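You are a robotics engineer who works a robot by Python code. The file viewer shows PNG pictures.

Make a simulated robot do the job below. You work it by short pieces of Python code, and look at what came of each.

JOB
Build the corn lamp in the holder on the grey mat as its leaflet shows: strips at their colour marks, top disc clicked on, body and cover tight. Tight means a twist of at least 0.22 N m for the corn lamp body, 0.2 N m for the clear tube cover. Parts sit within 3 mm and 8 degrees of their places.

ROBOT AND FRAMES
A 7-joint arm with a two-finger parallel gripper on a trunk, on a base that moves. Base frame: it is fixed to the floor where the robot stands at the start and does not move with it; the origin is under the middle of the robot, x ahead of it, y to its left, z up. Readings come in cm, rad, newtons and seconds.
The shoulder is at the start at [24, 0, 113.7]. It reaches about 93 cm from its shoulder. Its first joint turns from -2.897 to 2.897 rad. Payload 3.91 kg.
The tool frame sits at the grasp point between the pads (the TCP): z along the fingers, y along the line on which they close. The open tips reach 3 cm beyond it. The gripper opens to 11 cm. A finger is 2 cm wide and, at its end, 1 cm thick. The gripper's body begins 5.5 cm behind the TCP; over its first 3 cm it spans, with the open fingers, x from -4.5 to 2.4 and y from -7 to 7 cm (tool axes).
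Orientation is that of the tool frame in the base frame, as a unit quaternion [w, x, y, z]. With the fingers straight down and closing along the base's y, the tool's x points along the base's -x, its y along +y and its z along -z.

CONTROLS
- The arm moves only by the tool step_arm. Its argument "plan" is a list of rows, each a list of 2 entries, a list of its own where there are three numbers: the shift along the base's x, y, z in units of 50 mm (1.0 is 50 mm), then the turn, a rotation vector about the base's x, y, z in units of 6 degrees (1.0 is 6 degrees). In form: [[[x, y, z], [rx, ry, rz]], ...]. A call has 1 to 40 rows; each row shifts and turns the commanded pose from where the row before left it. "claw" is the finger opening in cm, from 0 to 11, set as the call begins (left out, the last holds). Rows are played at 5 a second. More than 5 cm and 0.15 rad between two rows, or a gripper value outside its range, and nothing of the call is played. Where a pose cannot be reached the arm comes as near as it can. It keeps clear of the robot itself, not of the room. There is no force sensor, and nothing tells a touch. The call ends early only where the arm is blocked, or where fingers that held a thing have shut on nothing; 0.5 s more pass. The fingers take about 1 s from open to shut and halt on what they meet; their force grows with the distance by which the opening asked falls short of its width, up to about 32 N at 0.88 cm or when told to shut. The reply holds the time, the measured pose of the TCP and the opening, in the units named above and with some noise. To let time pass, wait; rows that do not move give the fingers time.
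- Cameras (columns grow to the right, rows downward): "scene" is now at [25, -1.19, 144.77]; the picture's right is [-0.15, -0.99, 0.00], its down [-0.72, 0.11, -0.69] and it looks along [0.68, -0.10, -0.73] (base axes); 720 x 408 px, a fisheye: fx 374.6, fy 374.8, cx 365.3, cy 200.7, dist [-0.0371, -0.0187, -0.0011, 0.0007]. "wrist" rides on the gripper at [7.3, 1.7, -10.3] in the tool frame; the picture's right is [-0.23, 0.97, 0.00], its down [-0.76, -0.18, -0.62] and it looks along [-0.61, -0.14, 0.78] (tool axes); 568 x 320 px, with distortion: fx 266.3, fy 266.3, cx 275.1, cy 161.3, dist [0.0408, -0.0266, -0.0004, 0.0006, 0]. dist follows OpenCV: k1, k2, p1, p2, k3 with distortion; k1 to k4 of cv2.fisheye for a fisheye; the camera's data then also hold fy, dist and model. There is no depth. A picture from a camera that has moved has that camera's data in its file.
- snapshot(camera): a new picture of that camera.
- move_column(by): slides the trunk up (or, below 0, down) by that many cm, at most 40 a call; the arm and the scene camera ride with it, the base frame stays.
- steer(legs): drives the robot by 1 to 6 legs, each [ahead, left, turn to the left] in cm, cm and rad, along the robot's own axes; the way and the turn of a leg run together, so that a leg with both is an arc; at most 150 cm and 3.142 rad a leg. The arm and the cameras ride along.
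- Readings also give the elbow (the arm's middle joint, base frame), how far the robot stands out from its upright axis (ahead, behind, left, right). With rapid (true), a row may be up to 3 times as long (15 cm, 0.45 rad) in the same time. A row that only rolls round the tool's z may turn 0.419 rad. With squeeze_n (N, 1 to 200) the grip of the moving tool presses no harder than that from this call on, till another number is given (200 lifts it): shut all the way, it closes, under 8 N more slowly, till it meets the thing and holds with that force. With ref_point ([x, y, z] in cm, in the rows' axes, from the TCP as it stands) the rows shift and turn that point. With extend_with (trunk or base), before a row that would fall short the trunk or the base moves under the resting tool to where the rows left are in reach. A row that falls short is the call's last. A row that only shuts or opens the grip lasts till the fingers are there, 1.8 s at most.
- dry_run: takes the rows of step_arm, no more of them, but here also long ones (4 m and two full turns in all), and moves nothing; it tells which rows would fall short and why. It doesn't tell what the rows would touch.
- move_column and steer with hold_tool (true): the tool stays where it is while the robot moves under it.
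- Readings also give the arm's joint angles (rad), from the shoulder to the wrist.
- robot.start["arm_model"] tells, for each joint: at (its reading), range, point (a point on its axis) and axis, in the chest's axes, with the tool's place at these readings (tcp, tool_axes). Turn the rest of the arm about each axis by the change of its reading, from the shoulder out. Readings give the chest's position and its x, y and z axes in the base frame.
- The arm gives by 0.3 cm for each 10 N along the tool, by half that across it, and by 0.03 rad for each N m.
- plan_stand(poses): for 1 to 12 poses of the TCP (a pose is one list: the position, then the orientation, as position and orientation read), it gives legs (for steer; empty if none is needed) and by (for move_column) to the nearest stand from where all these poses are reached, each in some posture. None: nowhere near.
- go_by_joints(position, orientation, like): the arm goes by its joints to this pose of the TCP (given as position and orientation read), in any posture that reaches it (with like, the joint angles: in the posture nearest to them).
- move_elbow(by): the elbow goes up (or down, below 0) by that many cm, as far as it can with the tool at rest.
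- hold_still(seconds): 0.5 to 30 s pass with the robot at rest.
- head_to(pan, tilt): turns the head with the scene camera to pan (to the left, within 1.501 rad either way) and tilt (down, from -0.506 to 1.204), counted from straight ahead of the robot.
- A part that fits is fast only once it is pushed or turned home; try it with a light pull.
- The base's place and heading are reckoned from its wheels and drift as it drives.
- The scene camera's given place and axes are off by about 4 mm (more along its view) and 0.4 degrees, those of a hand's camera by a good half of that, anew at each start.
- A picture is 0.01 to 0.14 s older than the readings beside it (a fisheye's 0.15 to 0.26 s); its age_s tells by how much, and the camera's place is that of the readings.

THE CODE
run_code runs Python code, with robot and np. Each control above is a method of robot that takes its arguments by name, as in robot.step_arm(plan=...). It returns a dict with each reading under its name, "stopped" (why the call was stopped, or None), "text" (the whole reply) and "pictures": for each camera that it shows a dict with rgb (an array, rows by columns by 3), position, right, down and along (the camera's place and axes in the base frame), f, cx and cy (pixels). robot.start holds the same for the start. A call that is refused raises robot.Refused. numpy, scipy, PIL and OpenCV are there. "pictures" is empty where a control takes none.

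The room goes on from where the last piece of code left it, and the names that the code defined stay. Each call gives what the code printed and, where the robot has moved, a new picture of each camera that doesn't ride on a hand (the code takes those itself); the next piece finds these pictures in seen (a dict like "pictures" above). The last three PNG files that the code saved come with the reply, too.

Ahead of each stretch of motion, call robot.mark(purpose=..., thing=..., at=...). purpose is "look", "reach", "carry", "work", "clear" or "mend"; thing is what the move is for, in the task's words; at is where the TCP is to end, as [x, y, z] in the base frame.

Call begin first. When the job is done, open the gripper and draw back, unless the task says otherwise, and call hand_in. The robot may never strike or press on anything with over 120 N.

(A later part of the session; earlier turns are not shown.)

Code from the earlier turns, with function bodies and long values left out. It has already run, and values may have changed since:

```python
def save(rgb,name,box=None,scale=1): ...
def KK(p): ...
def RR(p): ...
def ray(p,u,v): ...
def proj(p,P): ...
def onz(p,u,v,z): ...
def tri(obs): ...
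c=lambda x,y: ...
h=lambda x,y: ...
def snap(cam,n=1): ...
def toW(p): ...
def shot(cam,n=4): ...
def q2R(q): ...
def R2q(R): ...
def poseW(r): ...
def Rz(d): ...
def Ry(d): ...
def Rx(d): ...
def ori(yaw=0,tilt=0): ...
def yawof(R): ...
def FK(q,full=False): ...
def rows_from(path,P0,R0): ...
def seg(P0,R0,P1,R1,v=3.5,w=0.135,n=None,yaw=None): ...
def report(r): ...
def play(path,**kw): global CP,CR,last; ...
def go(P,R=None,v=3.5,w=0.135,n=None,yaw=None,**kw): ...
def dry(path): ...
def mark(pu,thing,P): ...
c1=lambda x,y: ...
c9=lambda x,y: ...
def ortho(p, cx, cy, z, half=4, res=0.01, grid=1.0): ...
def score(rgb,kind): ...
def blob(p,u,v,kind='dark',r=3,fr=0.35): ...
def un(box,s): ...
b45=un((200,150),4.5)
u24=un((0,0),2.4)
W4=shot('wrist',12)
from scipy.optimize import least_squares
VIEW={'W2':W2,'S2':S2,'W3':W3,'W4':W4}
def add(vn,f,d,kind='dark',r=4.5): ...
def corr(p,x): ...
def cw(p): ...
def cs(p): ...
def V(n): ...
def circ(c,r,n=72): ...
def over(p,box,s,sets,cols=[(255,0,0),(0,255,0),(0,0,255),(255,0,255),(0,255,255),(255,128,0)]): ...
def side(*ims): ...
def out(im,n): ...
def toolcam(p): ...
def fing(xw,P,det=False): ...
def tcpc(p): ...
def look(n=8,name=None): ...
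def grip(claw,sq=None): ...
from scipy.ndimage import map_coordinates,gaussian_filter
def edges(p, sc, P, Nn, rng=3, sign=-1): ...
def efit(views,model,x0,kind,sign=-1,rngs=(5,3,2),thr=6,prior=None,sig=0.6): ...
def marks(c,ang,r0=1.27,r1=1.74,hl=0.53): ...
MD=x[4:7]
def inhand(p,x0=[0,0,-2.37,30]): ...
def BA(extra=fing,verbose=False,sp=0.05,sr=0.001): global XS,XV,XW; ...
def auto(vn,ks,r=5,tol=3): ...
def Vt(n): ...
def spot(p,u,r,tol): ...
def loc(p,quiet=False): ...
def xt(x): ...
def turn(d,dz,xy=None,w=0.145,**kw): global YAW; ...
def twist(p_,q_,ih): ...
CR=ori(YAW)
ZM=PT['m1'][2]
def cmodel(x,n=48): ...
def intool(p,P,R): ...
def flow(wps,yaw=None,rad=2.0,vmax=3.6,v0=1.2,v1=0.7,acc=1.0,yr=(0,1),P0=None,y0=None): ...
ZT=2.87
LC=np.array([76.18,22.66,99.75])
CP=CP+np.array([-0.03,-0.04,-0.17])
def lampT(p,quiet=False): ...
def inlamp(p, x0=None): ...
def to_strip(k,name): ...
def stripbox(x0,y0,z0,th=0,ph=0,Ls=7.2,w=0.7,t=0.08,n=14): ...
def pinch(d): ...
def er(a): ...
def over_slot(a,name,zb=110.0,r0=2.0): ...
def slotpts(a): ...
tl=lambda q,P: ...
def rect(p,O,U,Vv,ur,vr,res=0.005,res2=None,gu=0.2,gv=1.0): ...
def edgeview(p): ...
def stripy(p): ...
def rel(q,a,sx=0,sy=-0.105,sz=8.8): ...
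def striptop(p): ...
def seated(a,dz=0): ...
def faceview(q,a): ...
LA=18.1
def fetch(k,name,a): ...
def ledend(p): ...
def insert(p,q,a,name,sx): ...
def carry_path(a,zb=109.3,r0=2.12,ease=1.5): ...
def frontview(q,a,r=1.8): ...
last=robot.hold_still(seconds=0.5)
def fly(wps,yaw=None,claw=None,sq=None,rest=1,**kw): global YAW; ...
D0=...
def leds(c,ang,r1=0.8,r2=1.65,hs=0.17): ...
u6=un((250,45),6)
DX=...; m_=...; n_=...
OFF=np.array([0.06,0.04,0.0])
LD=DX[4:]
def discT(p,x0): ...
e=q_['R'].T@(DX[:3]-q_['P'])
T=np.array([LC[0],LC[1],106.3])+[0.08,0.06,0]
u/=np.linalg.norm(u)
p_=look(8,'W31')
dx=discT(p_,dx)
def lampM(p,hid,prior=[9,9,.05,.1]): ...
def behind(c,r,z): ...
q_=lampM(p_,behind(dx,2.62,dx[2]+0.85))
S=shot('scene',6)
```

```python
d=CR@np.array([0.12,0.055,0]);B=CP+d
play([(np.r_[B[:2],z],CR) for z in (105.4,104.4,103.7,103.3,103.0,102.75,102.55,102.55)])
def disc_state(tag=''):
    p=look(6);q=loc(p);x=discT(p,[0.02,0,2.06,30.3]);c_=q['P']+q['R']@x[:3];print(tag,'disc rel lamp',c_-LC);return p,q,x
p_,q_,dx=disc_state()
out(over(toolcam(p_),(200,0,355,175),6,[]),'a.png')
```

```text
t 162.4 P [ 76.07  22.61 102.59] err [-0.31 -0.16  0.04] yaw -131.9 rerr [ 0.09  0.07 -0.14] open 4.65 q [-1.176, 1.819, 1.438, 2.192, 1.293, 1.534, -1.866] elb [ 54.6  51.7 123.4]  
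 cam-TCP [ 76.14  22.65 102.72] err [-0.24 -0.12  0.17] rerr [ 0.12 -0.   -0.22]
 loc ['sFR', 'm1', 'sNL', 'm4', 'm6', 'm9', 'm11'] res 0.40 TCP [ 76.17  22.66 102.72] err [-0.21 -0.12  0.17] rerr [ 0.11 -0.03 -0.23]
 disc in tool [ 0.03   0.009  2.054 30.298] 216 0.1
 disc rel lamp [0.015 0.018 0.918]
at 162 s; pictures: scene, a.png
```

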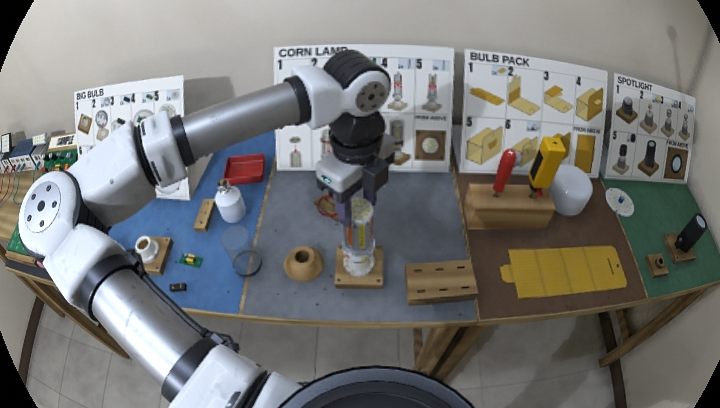

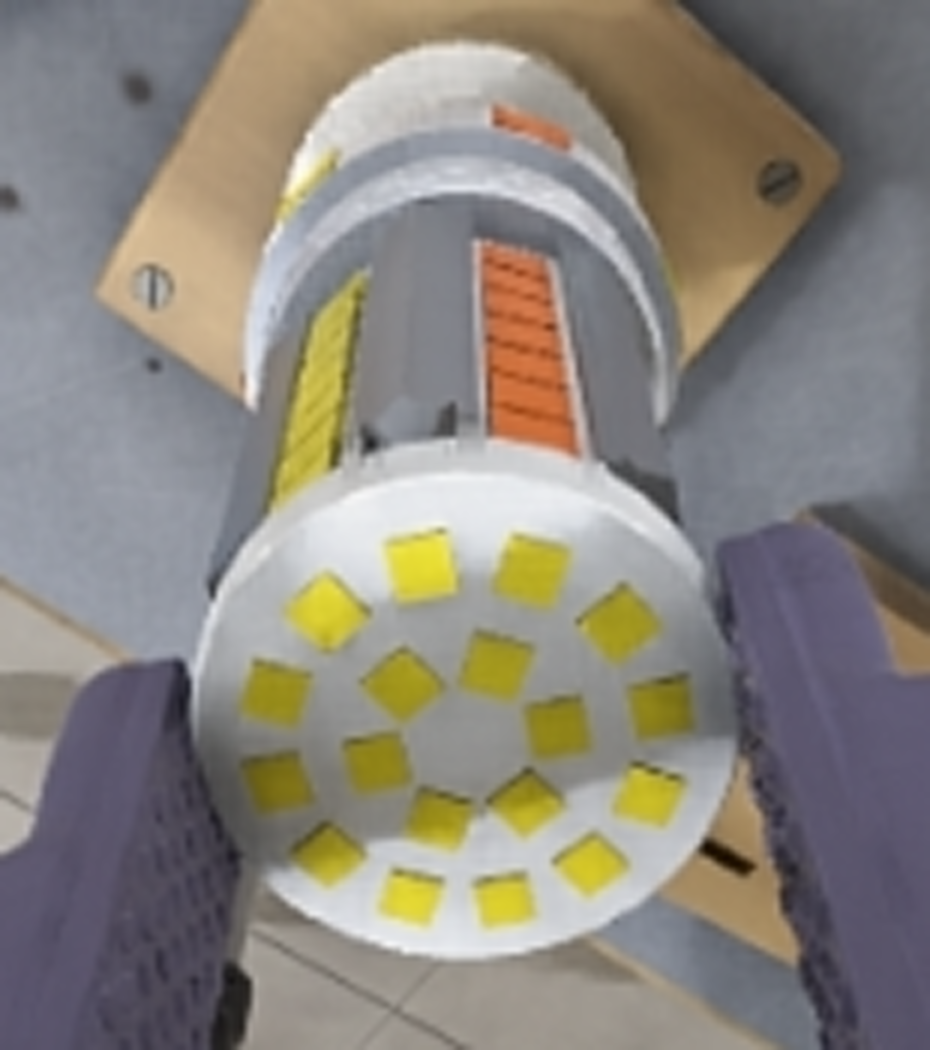

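```python
mark('work','top disc',[LC[0],LC[1],102.6])
play([(np.r_[B[:2],z],CR) for z in (102.3,102.05,101.8,101.8,101.8)])
p_,q_,dx=disc_state('pressed')
out(over(toolcam(p_),(200,0,355,175),6,[]),'a.png')
```

```text
t 163.4 P [ 76.07  22.62 102.59] err [-0.31 -0.15  0.79] yaw -131.9 rerr [ 0.07 -0.09 -0.14] open 4.65 q [-1.175, 1.817, 1.442, 2.189, 1.295, 1.532, -1.864] elb [ 54.5  51.4 123.3]  
 cam-TCP [ 76.14  22.66 102.71] err [-0.24 -0.12  0.91] rerr [ 0.08 -0.03 -0.22]
 loc ['sFR', 'm1', 'sNL', 'm4', 'm6', 'm9', 'm11'] res 0.33 TCP [ 76.17  22.66 102.71] err [-0.21 -0.11  0.91] rerr [ 0.07 -0.06 -0.23]
 disc in tool [ 0.031  0.009  2.051 30.291] 216 0.1
pressed disc rel lamp [0.017 0.023 0.912]
at 163 s; pictures: scene, a.png
```

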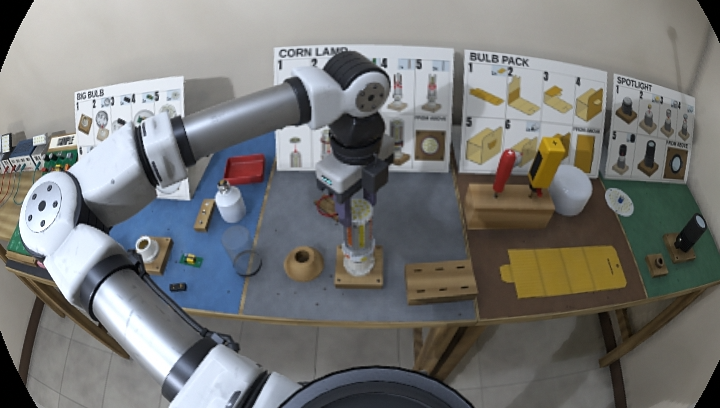

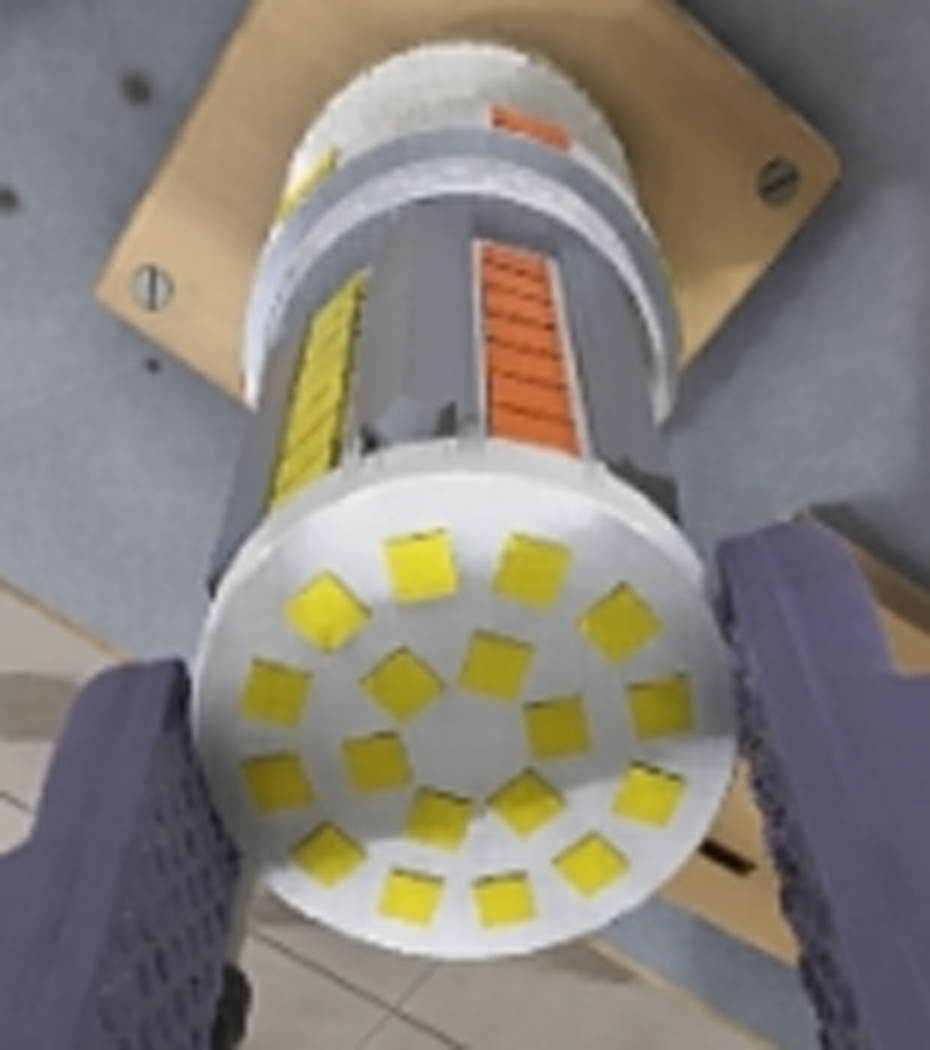

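```python
play([(np.r_[B[:2],z],CR) for z in (102.3,102.65,102.86,102.86,102.86)])
p_,q_,dx=disc_state('pulled')
out(over(toolcam(p_),(200,0,355,175),6,[]),'a.png')
```

```text
t 164.5 P [ 76.08  22.61 102.59] err [-0.3  -0.16 -0.27] yaw -131.9 rerr [ 0.09  0.07 -0.14] open 4.65 q [-1.176, 1.82, 1.438, 2.19, 1.292, 1.534, -1.864] elb [ 54.5  51.7 123.6]  
 cam-TCP [ 76.15  22.65 102.72] err [-0.23 -0.12 -0.14] rerr [ 0.1   0.1  -0.23]
 loc ['sFR', 'm1', 'sNL', 'm4', 'm6', 'm9', 'm11'] res 0.66 TCP [ 76.19  22.66 102.73] err [-0.19 -0.12 -0.13] rerr [ 0.1   0.08 -0.2 ]
 disc in tool [ 0.028  0.008  2.056 30.252] 216 0.1
pulled disc rel lamp [0.034 0.014 0.924]
at 165 s; pictures: scene, a.png
```

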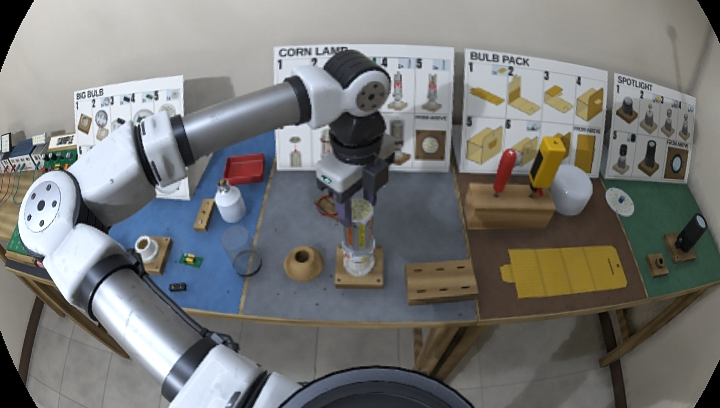

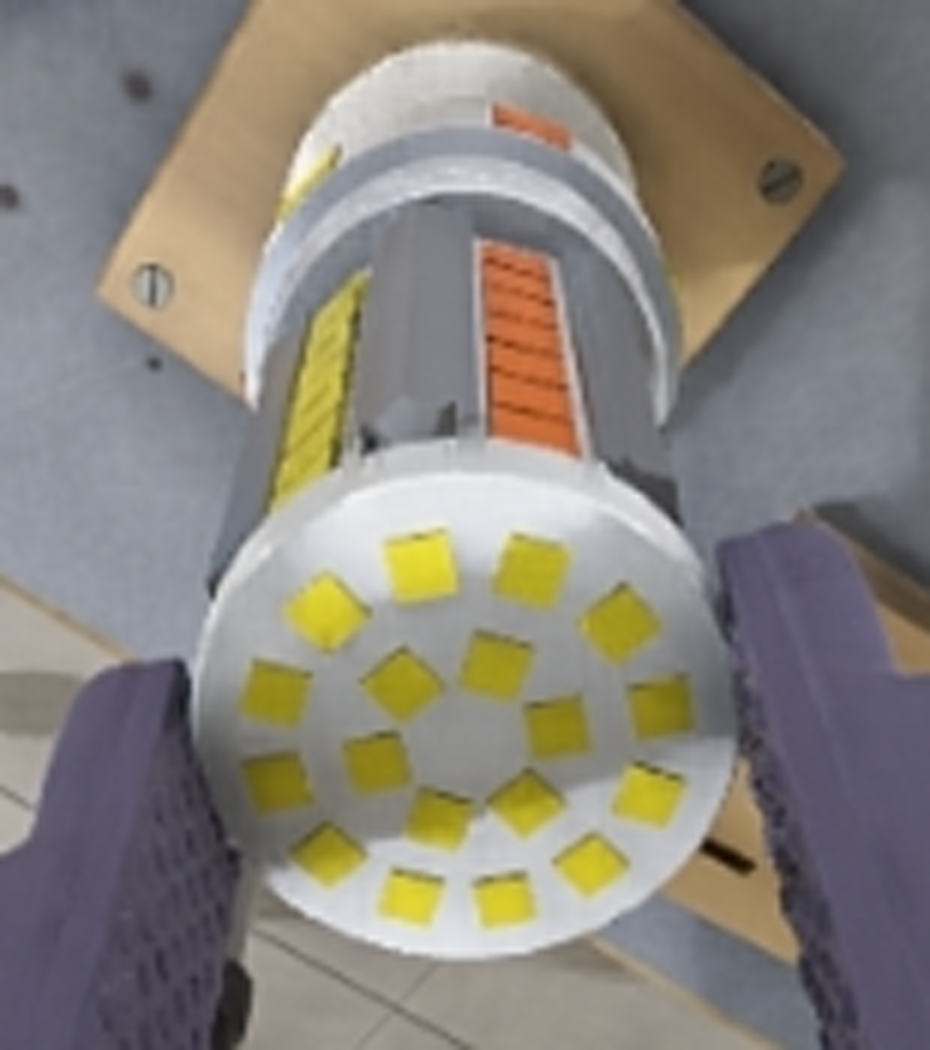

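```python
mark('clear','top disc',CP)
grip(7.2,200)
p_,q_,dx=disc_state('released');VIEW['W32']=p_
red=lambda f:(f[...,0]-f[...,1]*1.3+0.3*f[...,2]-0.0)/(f.sum(2)+60)*400
def ringfit(views,x0,prior=None,rngs=(4,3,2),thr=6):
    # x: cx,cy,ztop,Ro,Ri,h ; silhouettes of a square-section ring
    x=np.array(x0,float);scs=[gaussian_filter(red(p['rgb'].astype(float)),0.5) for p in views];U=circ([0,0,0],1,60)
    def mod(x,p):
        dn=1 if p['along'][2]>0 else -1
        Po=x[:3]+U*x[3];Pi=x[:3]+U*x[4]
        Po[:,2]+=dn*x[5]*(((p['position']-(np.array(x0[:3])+U*x0[3]))*U).sum(1)>0);Pi[:,2]+=dn*x[5]*(((p['position']-(np.array(x0[:3])+U*x0[4]))*U).sum(1)<0)
        P=np.vstack([Po,Pi])
        if len(x)>6: P[:,2]+=(P[:,0]-x[0])*x[6]+(P[:,1]-x[1])*x[7]
        return P,np.vstack([U,-U])
    for rng in rngs:
        E=[edges(p,sc,*mod(x,p),rng,-1) for p,sc in zip(views,scs)]
        def f(x):
            r=[(((proj(p,mod(x,p)[0])-e)*n).sum(1))[g>thr] for p,(e,n,g) in zip(views,E)]
            if prior is not None: r.append((x-x0)/np.array(prior)*.3)
            return np.concatenate(r)
        s=least_squares(f,x,loss='cauchy',f_scale=.4);x=s.x
    print(' ring',x,len(s.fun),np.median(np.abs(s.fun)).round(2));return x,mod
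vs=[V(n) for n in('W7','W13','Wy-47','W5','W11')]+[loc(VIEW['W15'],True)]
RX,rmod=ringfit(vs,[91.65,29.25,83.4,3.0,2.7,0.3])
out(side(over(vs[1],(55,55,160,140),7,[rmod(RX,vs[1])[0]]),over(vs[2],(400,30,505,115),7,[rmod(RX,vs[2])[0]])),'a.png')
q15=vs[-1];q16=lampT(VIEW['W16'],True);q17=lampT(VIEW['W17'],True)
sets=[circ(LC-[0,0,7.3],2.4),circ(LC-[0,0,7.3],2.62),circ(LC-[0,0,8.5],2.62),circ(LC-[0,0,8.5],2.95),circ(LC-[0,0,10],2.9)]
out(side(over(q15,(440,20,568,215),4.5,sets),over(q17,(225,10,325,100),8,sets)),'b.png')
```

```text
t 165.3 P [ 76.16  22.8  102.94] err [-0.22  0.02  0.08] yaw -131.9 rerr [ 0.09  0.07 -0.14] open 7.24 q [-1.178, 1.822, 1.433, 2.185, 1.286, 1.538, -1.859] elb [ 54.5  51.7 123.6]  
 cam-TCP [ 76.31  22.8  103.01] err [-0.07  0.03  0.15] rerr [ 0.06  0.04 -0.19]
 loc ['sFR', 'm1', 'sNL', 'm4', 'm6', 'm7', 'm9', 'm11'] res 0.78 TCP [ 76.29  22.77 103.01] err [-0.09 -0.01  0.15] rerr [ 0.07  0.03 -0.16]
 disc in tool [-0.14  -0.015  2.386 30.289] 216 0.1
released disc rel lamp [0.002 0.017 0.871]
 ring [91.472 29.118 83.689  2.959  2.62   0.335] 607 0.21
at 165 s; pictures: scene, a.png, b.png
```

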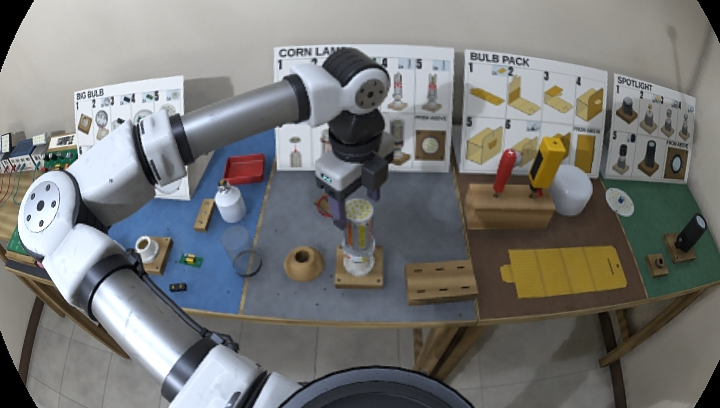

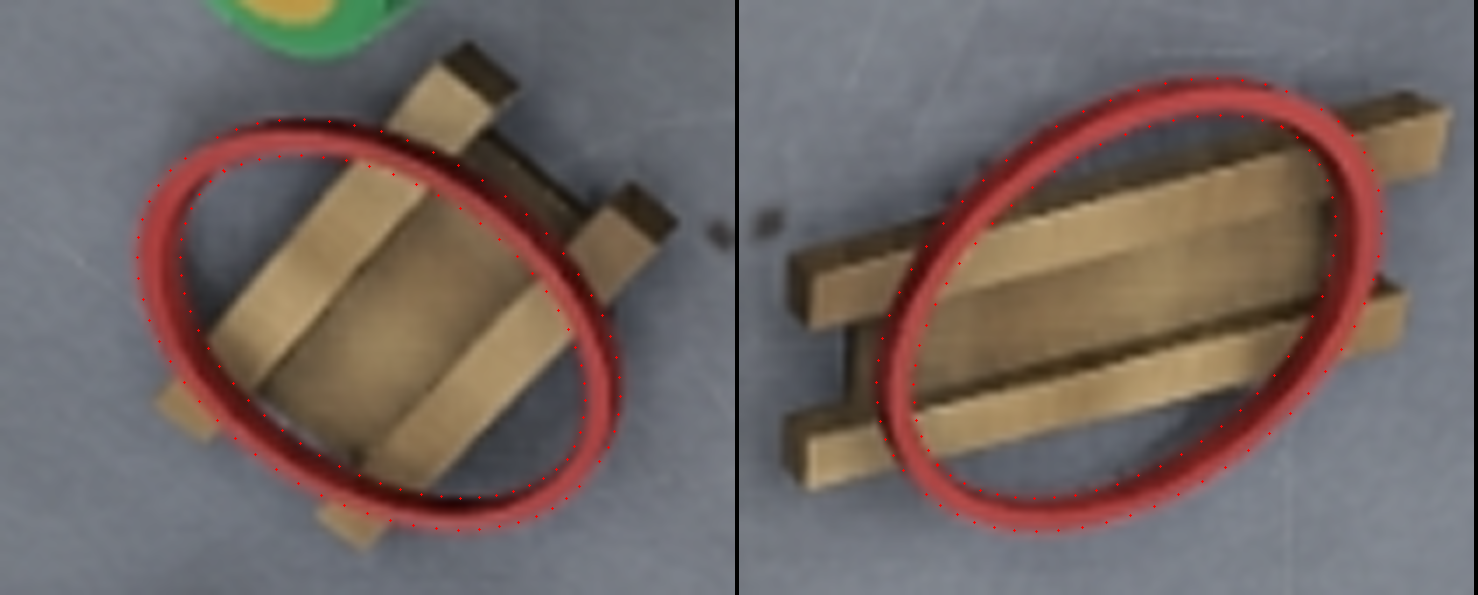

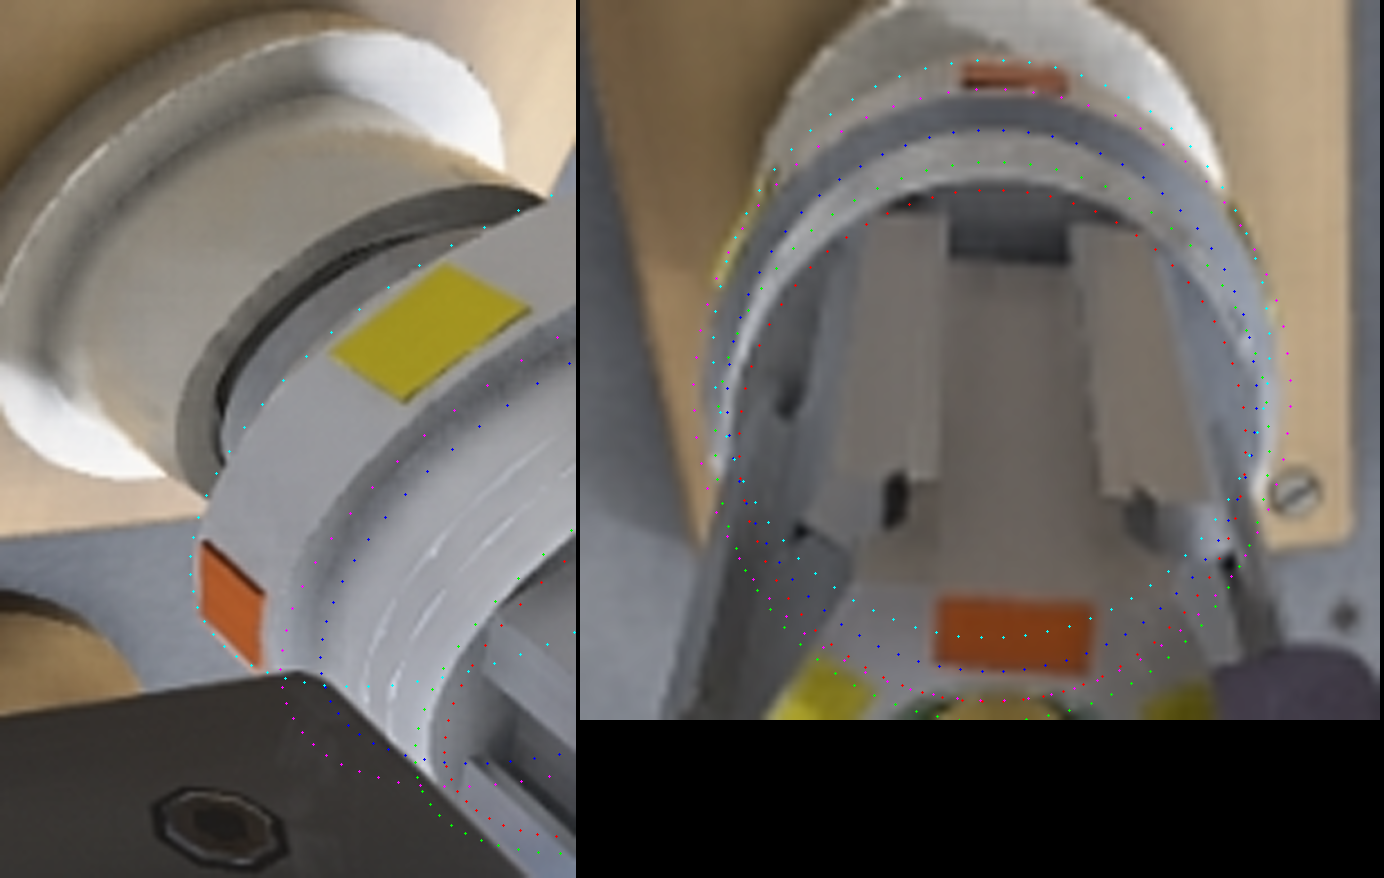

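```python
OFF=np.array([0.15,0.07,-0.03])
T=np.array([RX[0],RX[1],83.17+ZT])+OFF
mark('reach','red ring',T)
fly([[CP[0],CP[1],105.6],[T[0],T[1],101],T],rad=[1.4,5],v1=0.6)
p_=look(6,'W33');q_=loc(p_)
e=q_['R'].T@(RX[:3]-q_['P']);print(e)
tc=toolcam(p_);rx,_=ringfit([tc],[*e,*RX[3:]],prior=[9,9,.1,.01,.01,.01])
out(over(tc,(190,40,370,190),6,[rmod(rx,tc)[0]]),'a.png')
```

```text
t 168.3 P [91.4  29.22 86.01] err [-0.22  0.03  0.  ] yaw -131.9 rerr [ 0.09  0.07 -0.14] open 7.24 q [-0.953, 1.573, 1.766, 1.621, 1.58, 1.377, -1.508] elb [ 61.4  48.4 113.5]  
 cam-TCP [91.54 29.24 86.08] err [-0.09  0.05  0.07] rerr [ 0.19  0.17 -0.08]
 loc ['m2', 'm3', 'm12'] res 0.17 TCP [91.51 29.15 86.22] err [-0.11 -0.03  0.21] rerr [ 0.14  0.15 -0.17]
[-0.052  0.004  2.528]
 ring [-0.025  0.014  2.513  2.957  2.625  0.334] 126 0.23
at 168 s; pictures: scene, a.png
```

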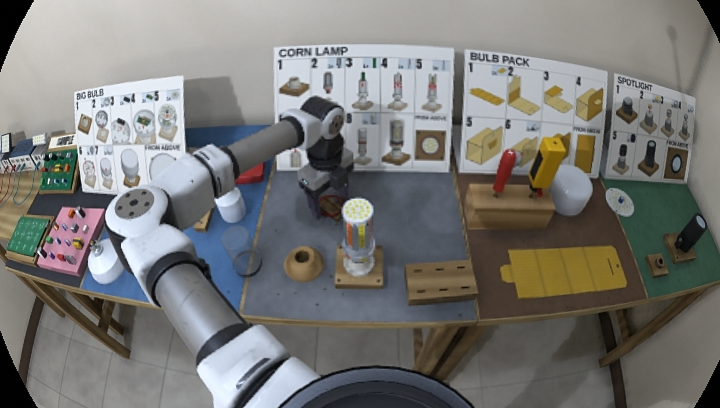

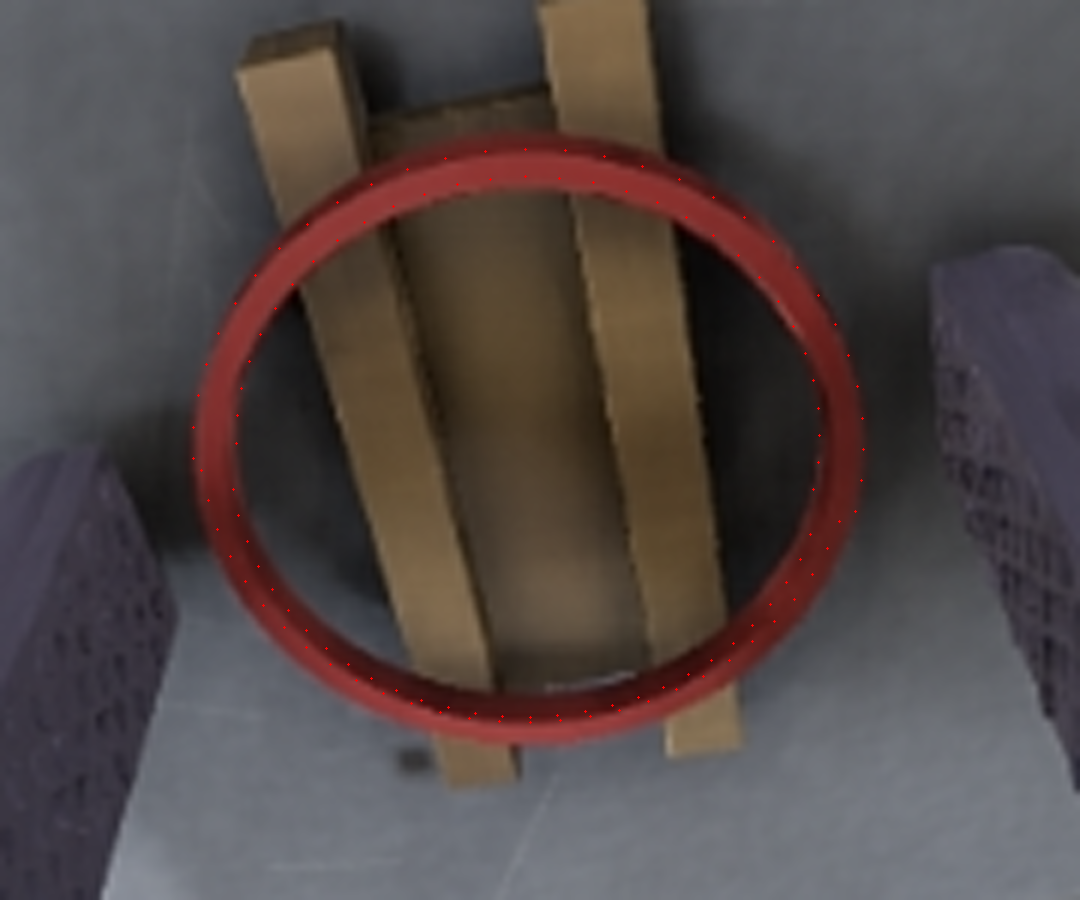

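```python
T=CP+CR@np.array([-0.04,0,0.17])
play([(T,CR)]*6,claw=0,squeeze_n=12)
if last['opening']>5.95: play([(CP,CR)]*2)
p_=look(4);tc=toolcam(p_);rx,rm=ringfit([tc],[0,0,2.35,*RX[3:],0,0],prior=[9,9,.2,.005,.005,.005,.1,.1]);im0=over(tc,(190,40,370,190),4,[rm(rx,tc)[0]])
assert 5.5<last['opening']<6.0
T=np.array([LC[0],LC[1],104.3])+OFF
mark('carry','red ring',[LC[0],LC[1],95.4])
u=(CP-T)*[1,1,0];u/=np.linalg.norm(u)
fly([[CP[0],CP[1],101],T+u*7.5+[0,0,1.2],T],rad=[5,3],v0=0.8,vmax=3.2)
p_=look(8,'W34');q_=loc(p_);tc=toolcam(p_)
rx,rm=ringfit([tc],rx,prior=[9,9,.2,.005,.005,.005,.1,.1]);dx=discT(p_,[0,0,q_['P'][2]-100.64,30.3])
out(side(im0,over(tc,(190,0,370,190),5,[rm(rx,tc)[0]])),'a.png')
S=shot('scene',6);out(over(cs(S),(325,170,395,265),9,[]),'b.png')
```

```text
t 170.0 P [91.47 29.01 85.82] err [-0.13 -0.15 -0.02] yaw -131.9 rerr [ 0.09  0.07 -0.14] open 5.81 q [-0.953, 1.569, 1.77, 1.623, 1.583, 1.374, -1.511] elb [ 61.6  48.2 113.6]  
 cam-TCP [91.5  29.   85.99] err [-0.09 -0.16  0.15] rerr [ 0.14  0.06 -0.18]
 ring [-0.006 -0.013  2.443  2.96   2.619  0.334  0.026  0.001] 127 0.2
t 174.1 P [ 76.09  22.68 104.27] err [-0.24 -0.05  0.  ] yaw -132.0 rerr [ 0.16 -0.03 -0.25] open 5.82 q [-1.18, 1.843, 1.398, 2.176, 1.251, 1.557, -1.857] elb [ 54.1  51.4 124.2]  
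 cam-TCP [ 76.1   22.68 104.46] err [-0.23 -0.05  0.19] rerr [ 0.25  0.02 -0.32]
 loc ['sFR', 'm1', 'sNL', 'm4', 'm6', 'm7', 'm11'] res 0.30 TCP [ 76.16  22.63 104.43] err [-0.17 -0.1   0.16] rerr [ 0.24 -0.02 -0.24]
 ring [-0.018 -0.002  2.428  2.959  2.682  0.391  0.01   0.004] 128 0.1
 disc in tool [ 0.046  0.007  3.8   30.254] 216 0.1
at 174 s; pictures: scene, a.png, b.png
```

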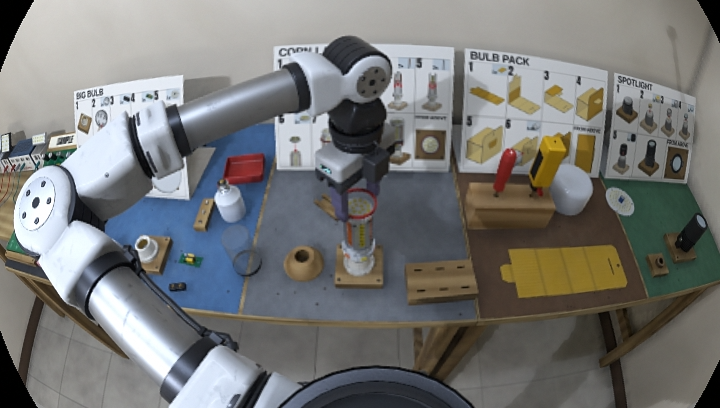

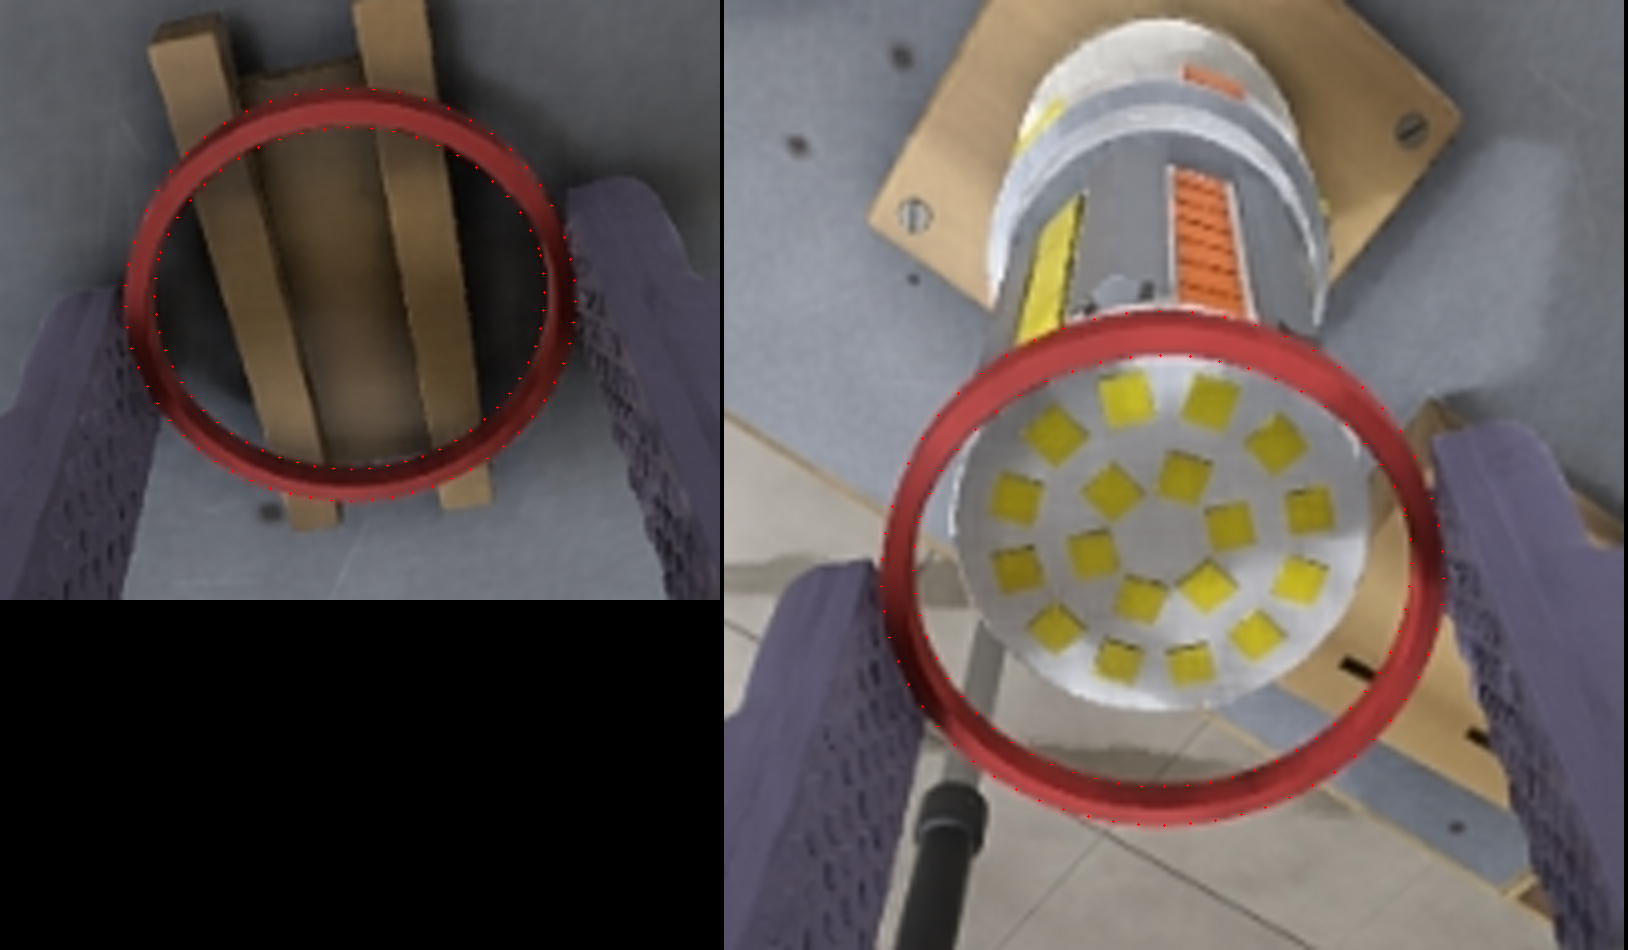

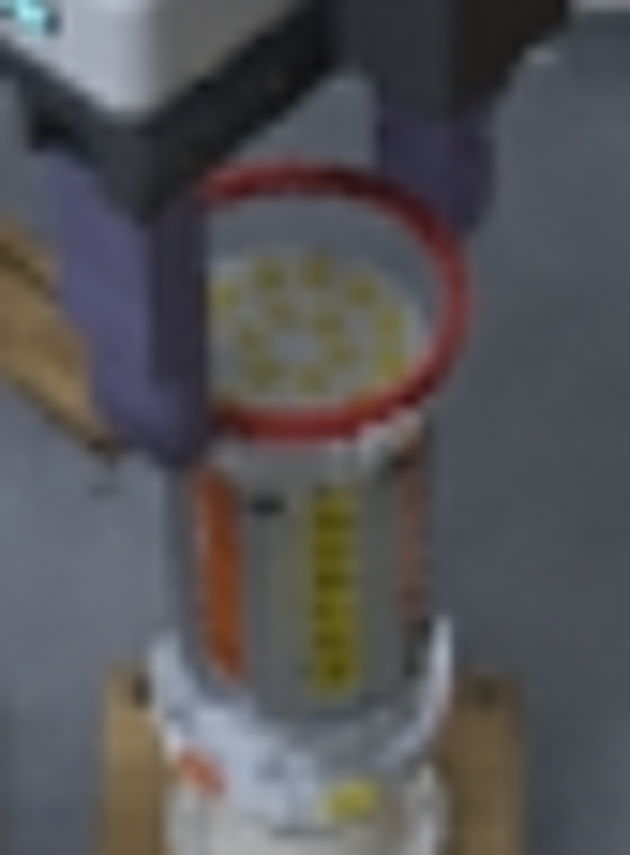

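```python
d=CR@np.array([0.055,0.01,0]);T=CP+d;T[2]=95.42
fly([CP+d+[0,0,-0.7],T],v0=0.7,vmax=1.1,v1=0.4,rad=0.2)
p_=look(8,'W35');q_=loc(p_);tc=toolcam(p_)
rx2,rm=ringfit([tc],rx,prior=[9,9,.05,.002,.002,.002,.05,.05],rngs=(3,2),thr=12)
print('ring rel lamp',q_['P']+q_['R']@rx2[:3]-LC)
out(over(tc,(190,20,370,215),5,[rm(rx,tc)[0],tl(q_,circ(LC-[0,0,8.7],2.95))]),'a.png')
S=shot('scene',6);out(over(cs(S),(325,185,395,280),9,[]),'b.png')
```

```text
t 176.3 P [76.09 22.63 95.54] err [-0.29 -0.14  0.12] yaw -132.0 rerr [ 0.25  0.04 -0.25] open 5.82 q [-1.155, 1.754, 1.606, 2.224, 1.447, 1.435, -1.894] elb [ 55.5  52.  120.7]  
 cam-TCP [76.09 22.64 95.62] err [-0.28 -0.13  0.2 ] rerr [ 0.33  0.05 -0.11]
 loc ['sFR', 'm1', 'sNL', 'm4', 'm6', 'm9', 'm11'] res 1.21 TCP [76.23 22.61 95.64] err [-0.14 -0.15  0.22] rerr [ 0.3  -0.01 -0.12]
 ring [-0.03  -0.001  2.395  2.96   2.682  0.392  0.025  0.019] 78 0.2
ring rel lamp [ 0.028 -0.055 -6.507]
at 176 s; pictures: scene, a.png, b.png
```

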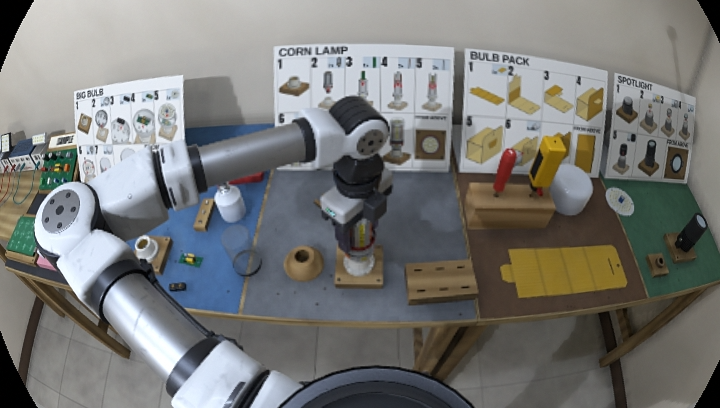

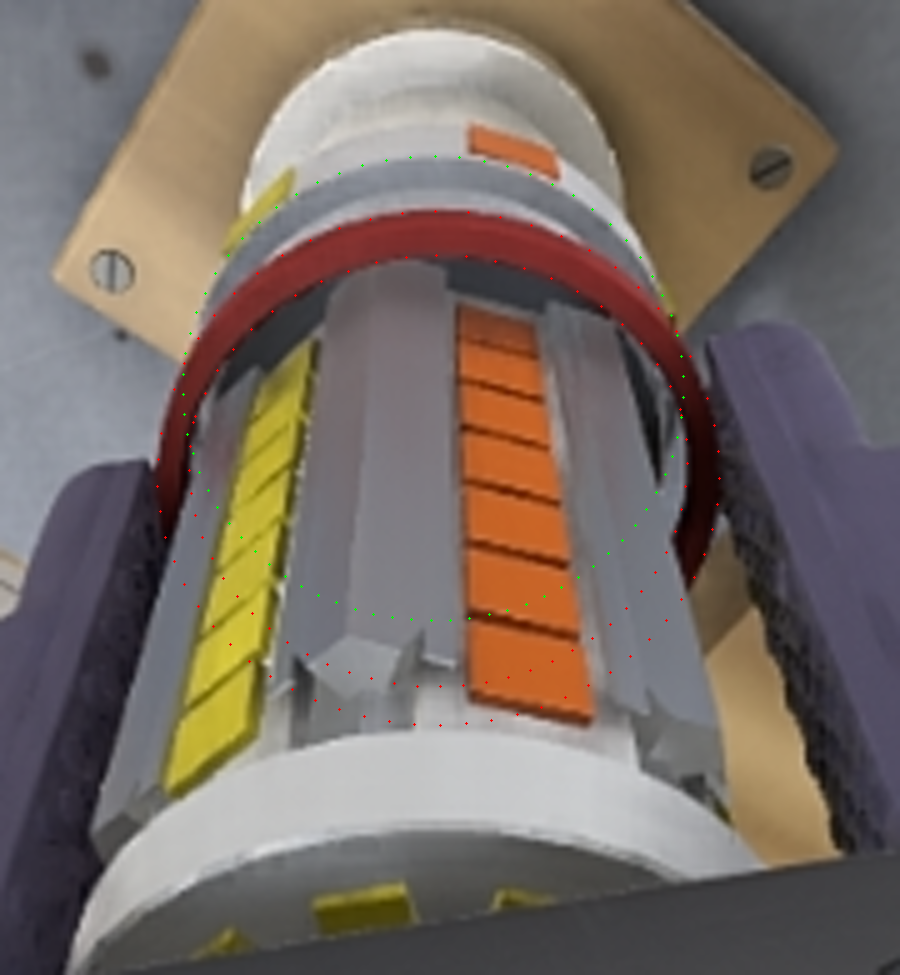

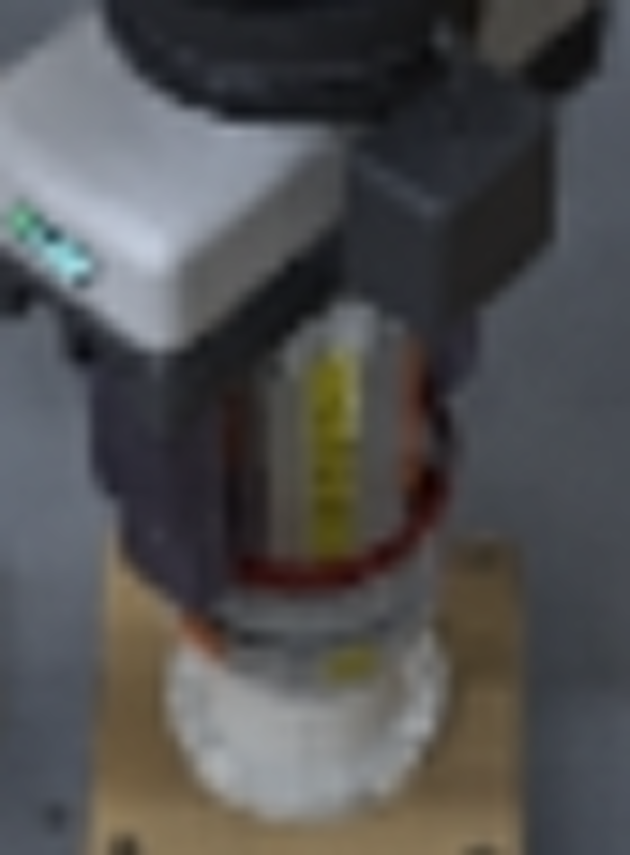

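```python
mark('clear','red ring',CP)
play([(CP,CR)]*2,claw=7.4,squeeze_n=200)
p_=look(8,'W36');q_=loc(p_)
rw,rm=ringfit([q_],[LC[0],LC[1],LC[2]-8.3,2.96,2.68,0.39],prior=[.08,.08,9,.002,.002,.002],rngs=(5,3,2),thr=14);print(rw[:3]-LC)
out(over(q_,(190,20,370,215),5,[circ(LC-[0,0,8.7],2.95),circ(LC-[0,0,8.3],2.68)]),'a.png')
S=shot('scene',6);out(over(cs(S),(325,185,395,280),9,[]),'b.png')
```

```text
t 177.3 P [76.07 22.62 95.55] err [-0.31 -0.14  0.13] yaw -132.0 rerr [ 0.25  0.04 -0.25] open 7.45 q [-1.155, 1.754, 1.606, 2.224, 1.447, 1.435, -1.894] elb [ 55.5  52.  120.7]  
 cam-TCP [76.09 22.63 95.63] err [-0.29 -0.13  0.21] rerr [ 0.33  0.03 -0.11]
 loc ['sFR', 'm1', 'sNL', 'm4', 'm6', 'm9', 'm11'] res 1.08 TCP [76.22 22.61 95.64] err [-0.16 -0.15  0.22] rerr [ 0.3  -0.02 -0.11]
 ring [76.177 22.605 91.254  2.96   2.68   0.39 ] 72 0.19
[-0.003 -0.055 -8.496]
at 177 s; pictures: scene, a.png, b.png
```

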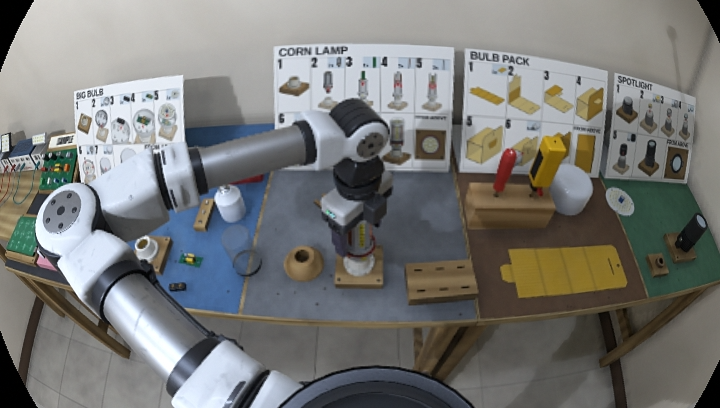

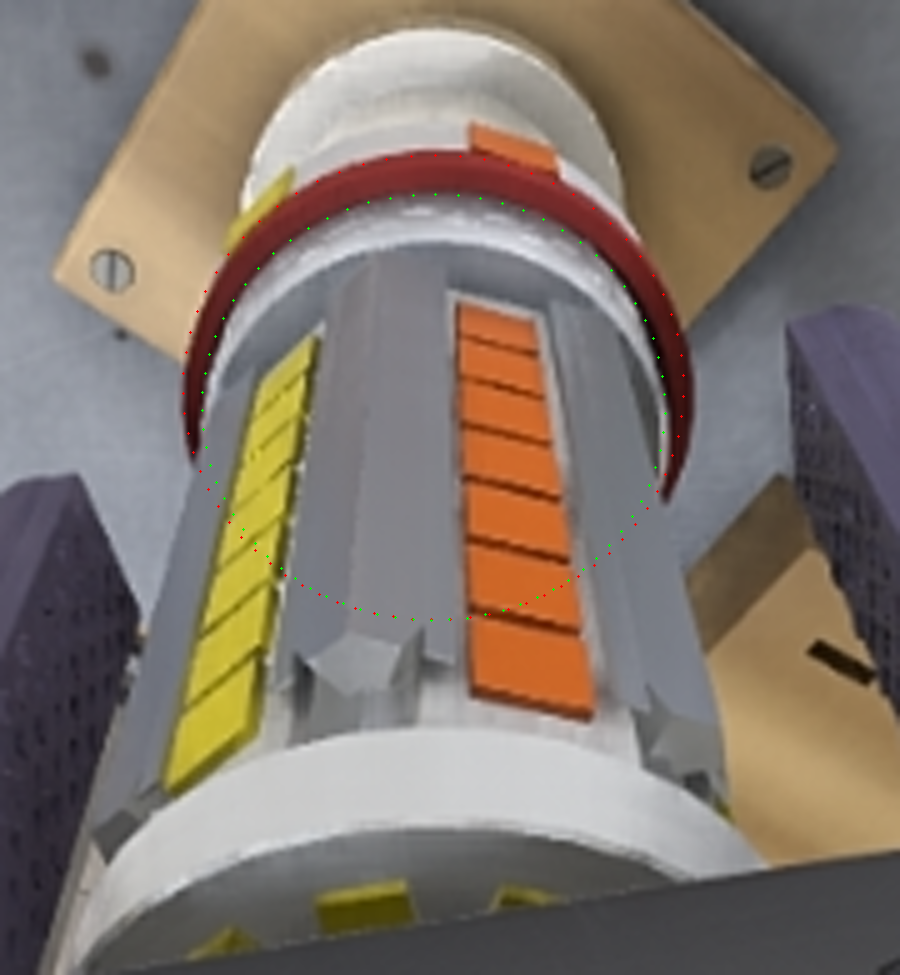

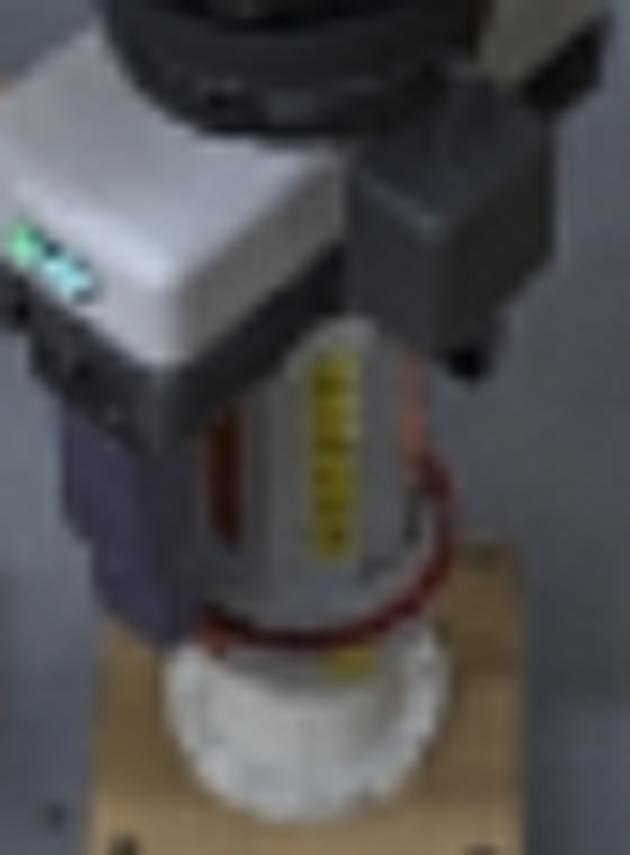

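```python
def bandfit(views,x0,prior=None,rngs=(4,3,2),thr=6,span=0.25):
    # x: cx,cy,zbottom,R,h ; near side of the black band
    x0=np.array(x0,float);x=x0.copy();scs=[gaussian_filter(-p['rgb'].astype(float).max(2),0.5) for p in views];U0=circ([0,0,0],1,90)
    def mod(x,p):
        up=-1 if p['along'][2]>0 else 1
        d=(p['position']-x0[:3])*[1,1,0];U=U0[U0@d/np.linalg.norm(d)>x0[3]/np.linalg.norm(d)+span]
        return np.vstack([x[:3]+U*x[3],x[:3]+U*x[3]+[0,0,up*x[4]]]),np.vstack([U,-U])
    for rng in rngs:
        E=[edges(p,sc,*mod(x,p),rng,-1) for p,sc in zip(views,scs)]
        def f(x):
            r=[(((proj(p,mod(x,p)[0])-e)*n).sum(1))[g>thr] for p,(e,n,g) in zip(views,E)]
            if prior is not None: r.append((x-x0)/np.array(prior)*.3)
            return np.concatenate(r)
        s=least_squares(f,x,loss='cauchy',f_scale=.4);x=s.x
    print(' band',x,len(s.fun),np.median(np.abs(s.fun)).round(2));return x,mod
vs=[V(n) for n in('W3','W10','Wy28','W9','S2')]
CX,bm=bandfit(vs,[76.75,45.3,ZM,3.0,1.0],prior=[9,9,.01,9,9])
sets=[circ(CX[:3],CX[3]),circ(CX[:3]+[0,0,CX[4]],CX[3]),circ(CX[:3]+[0,0,9.7],2.93),circ(CX[:3]+[0,0,10.0],2.65)]
out(side(over(vs[0],(130,10,215,98),8,sets),over(vs[1],(0,25,85,150),6,sets)),'a.png')
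out(side(over(vs[2],(445,75,568,205),6,sets),over(vs[4],(212,215,270,282),11,sets)),'b.png')
```

```text
band [76.62  45.362 82.316  2.937  0.974] 311 0.1
at 177 s; pictures: a.png, b.png
```

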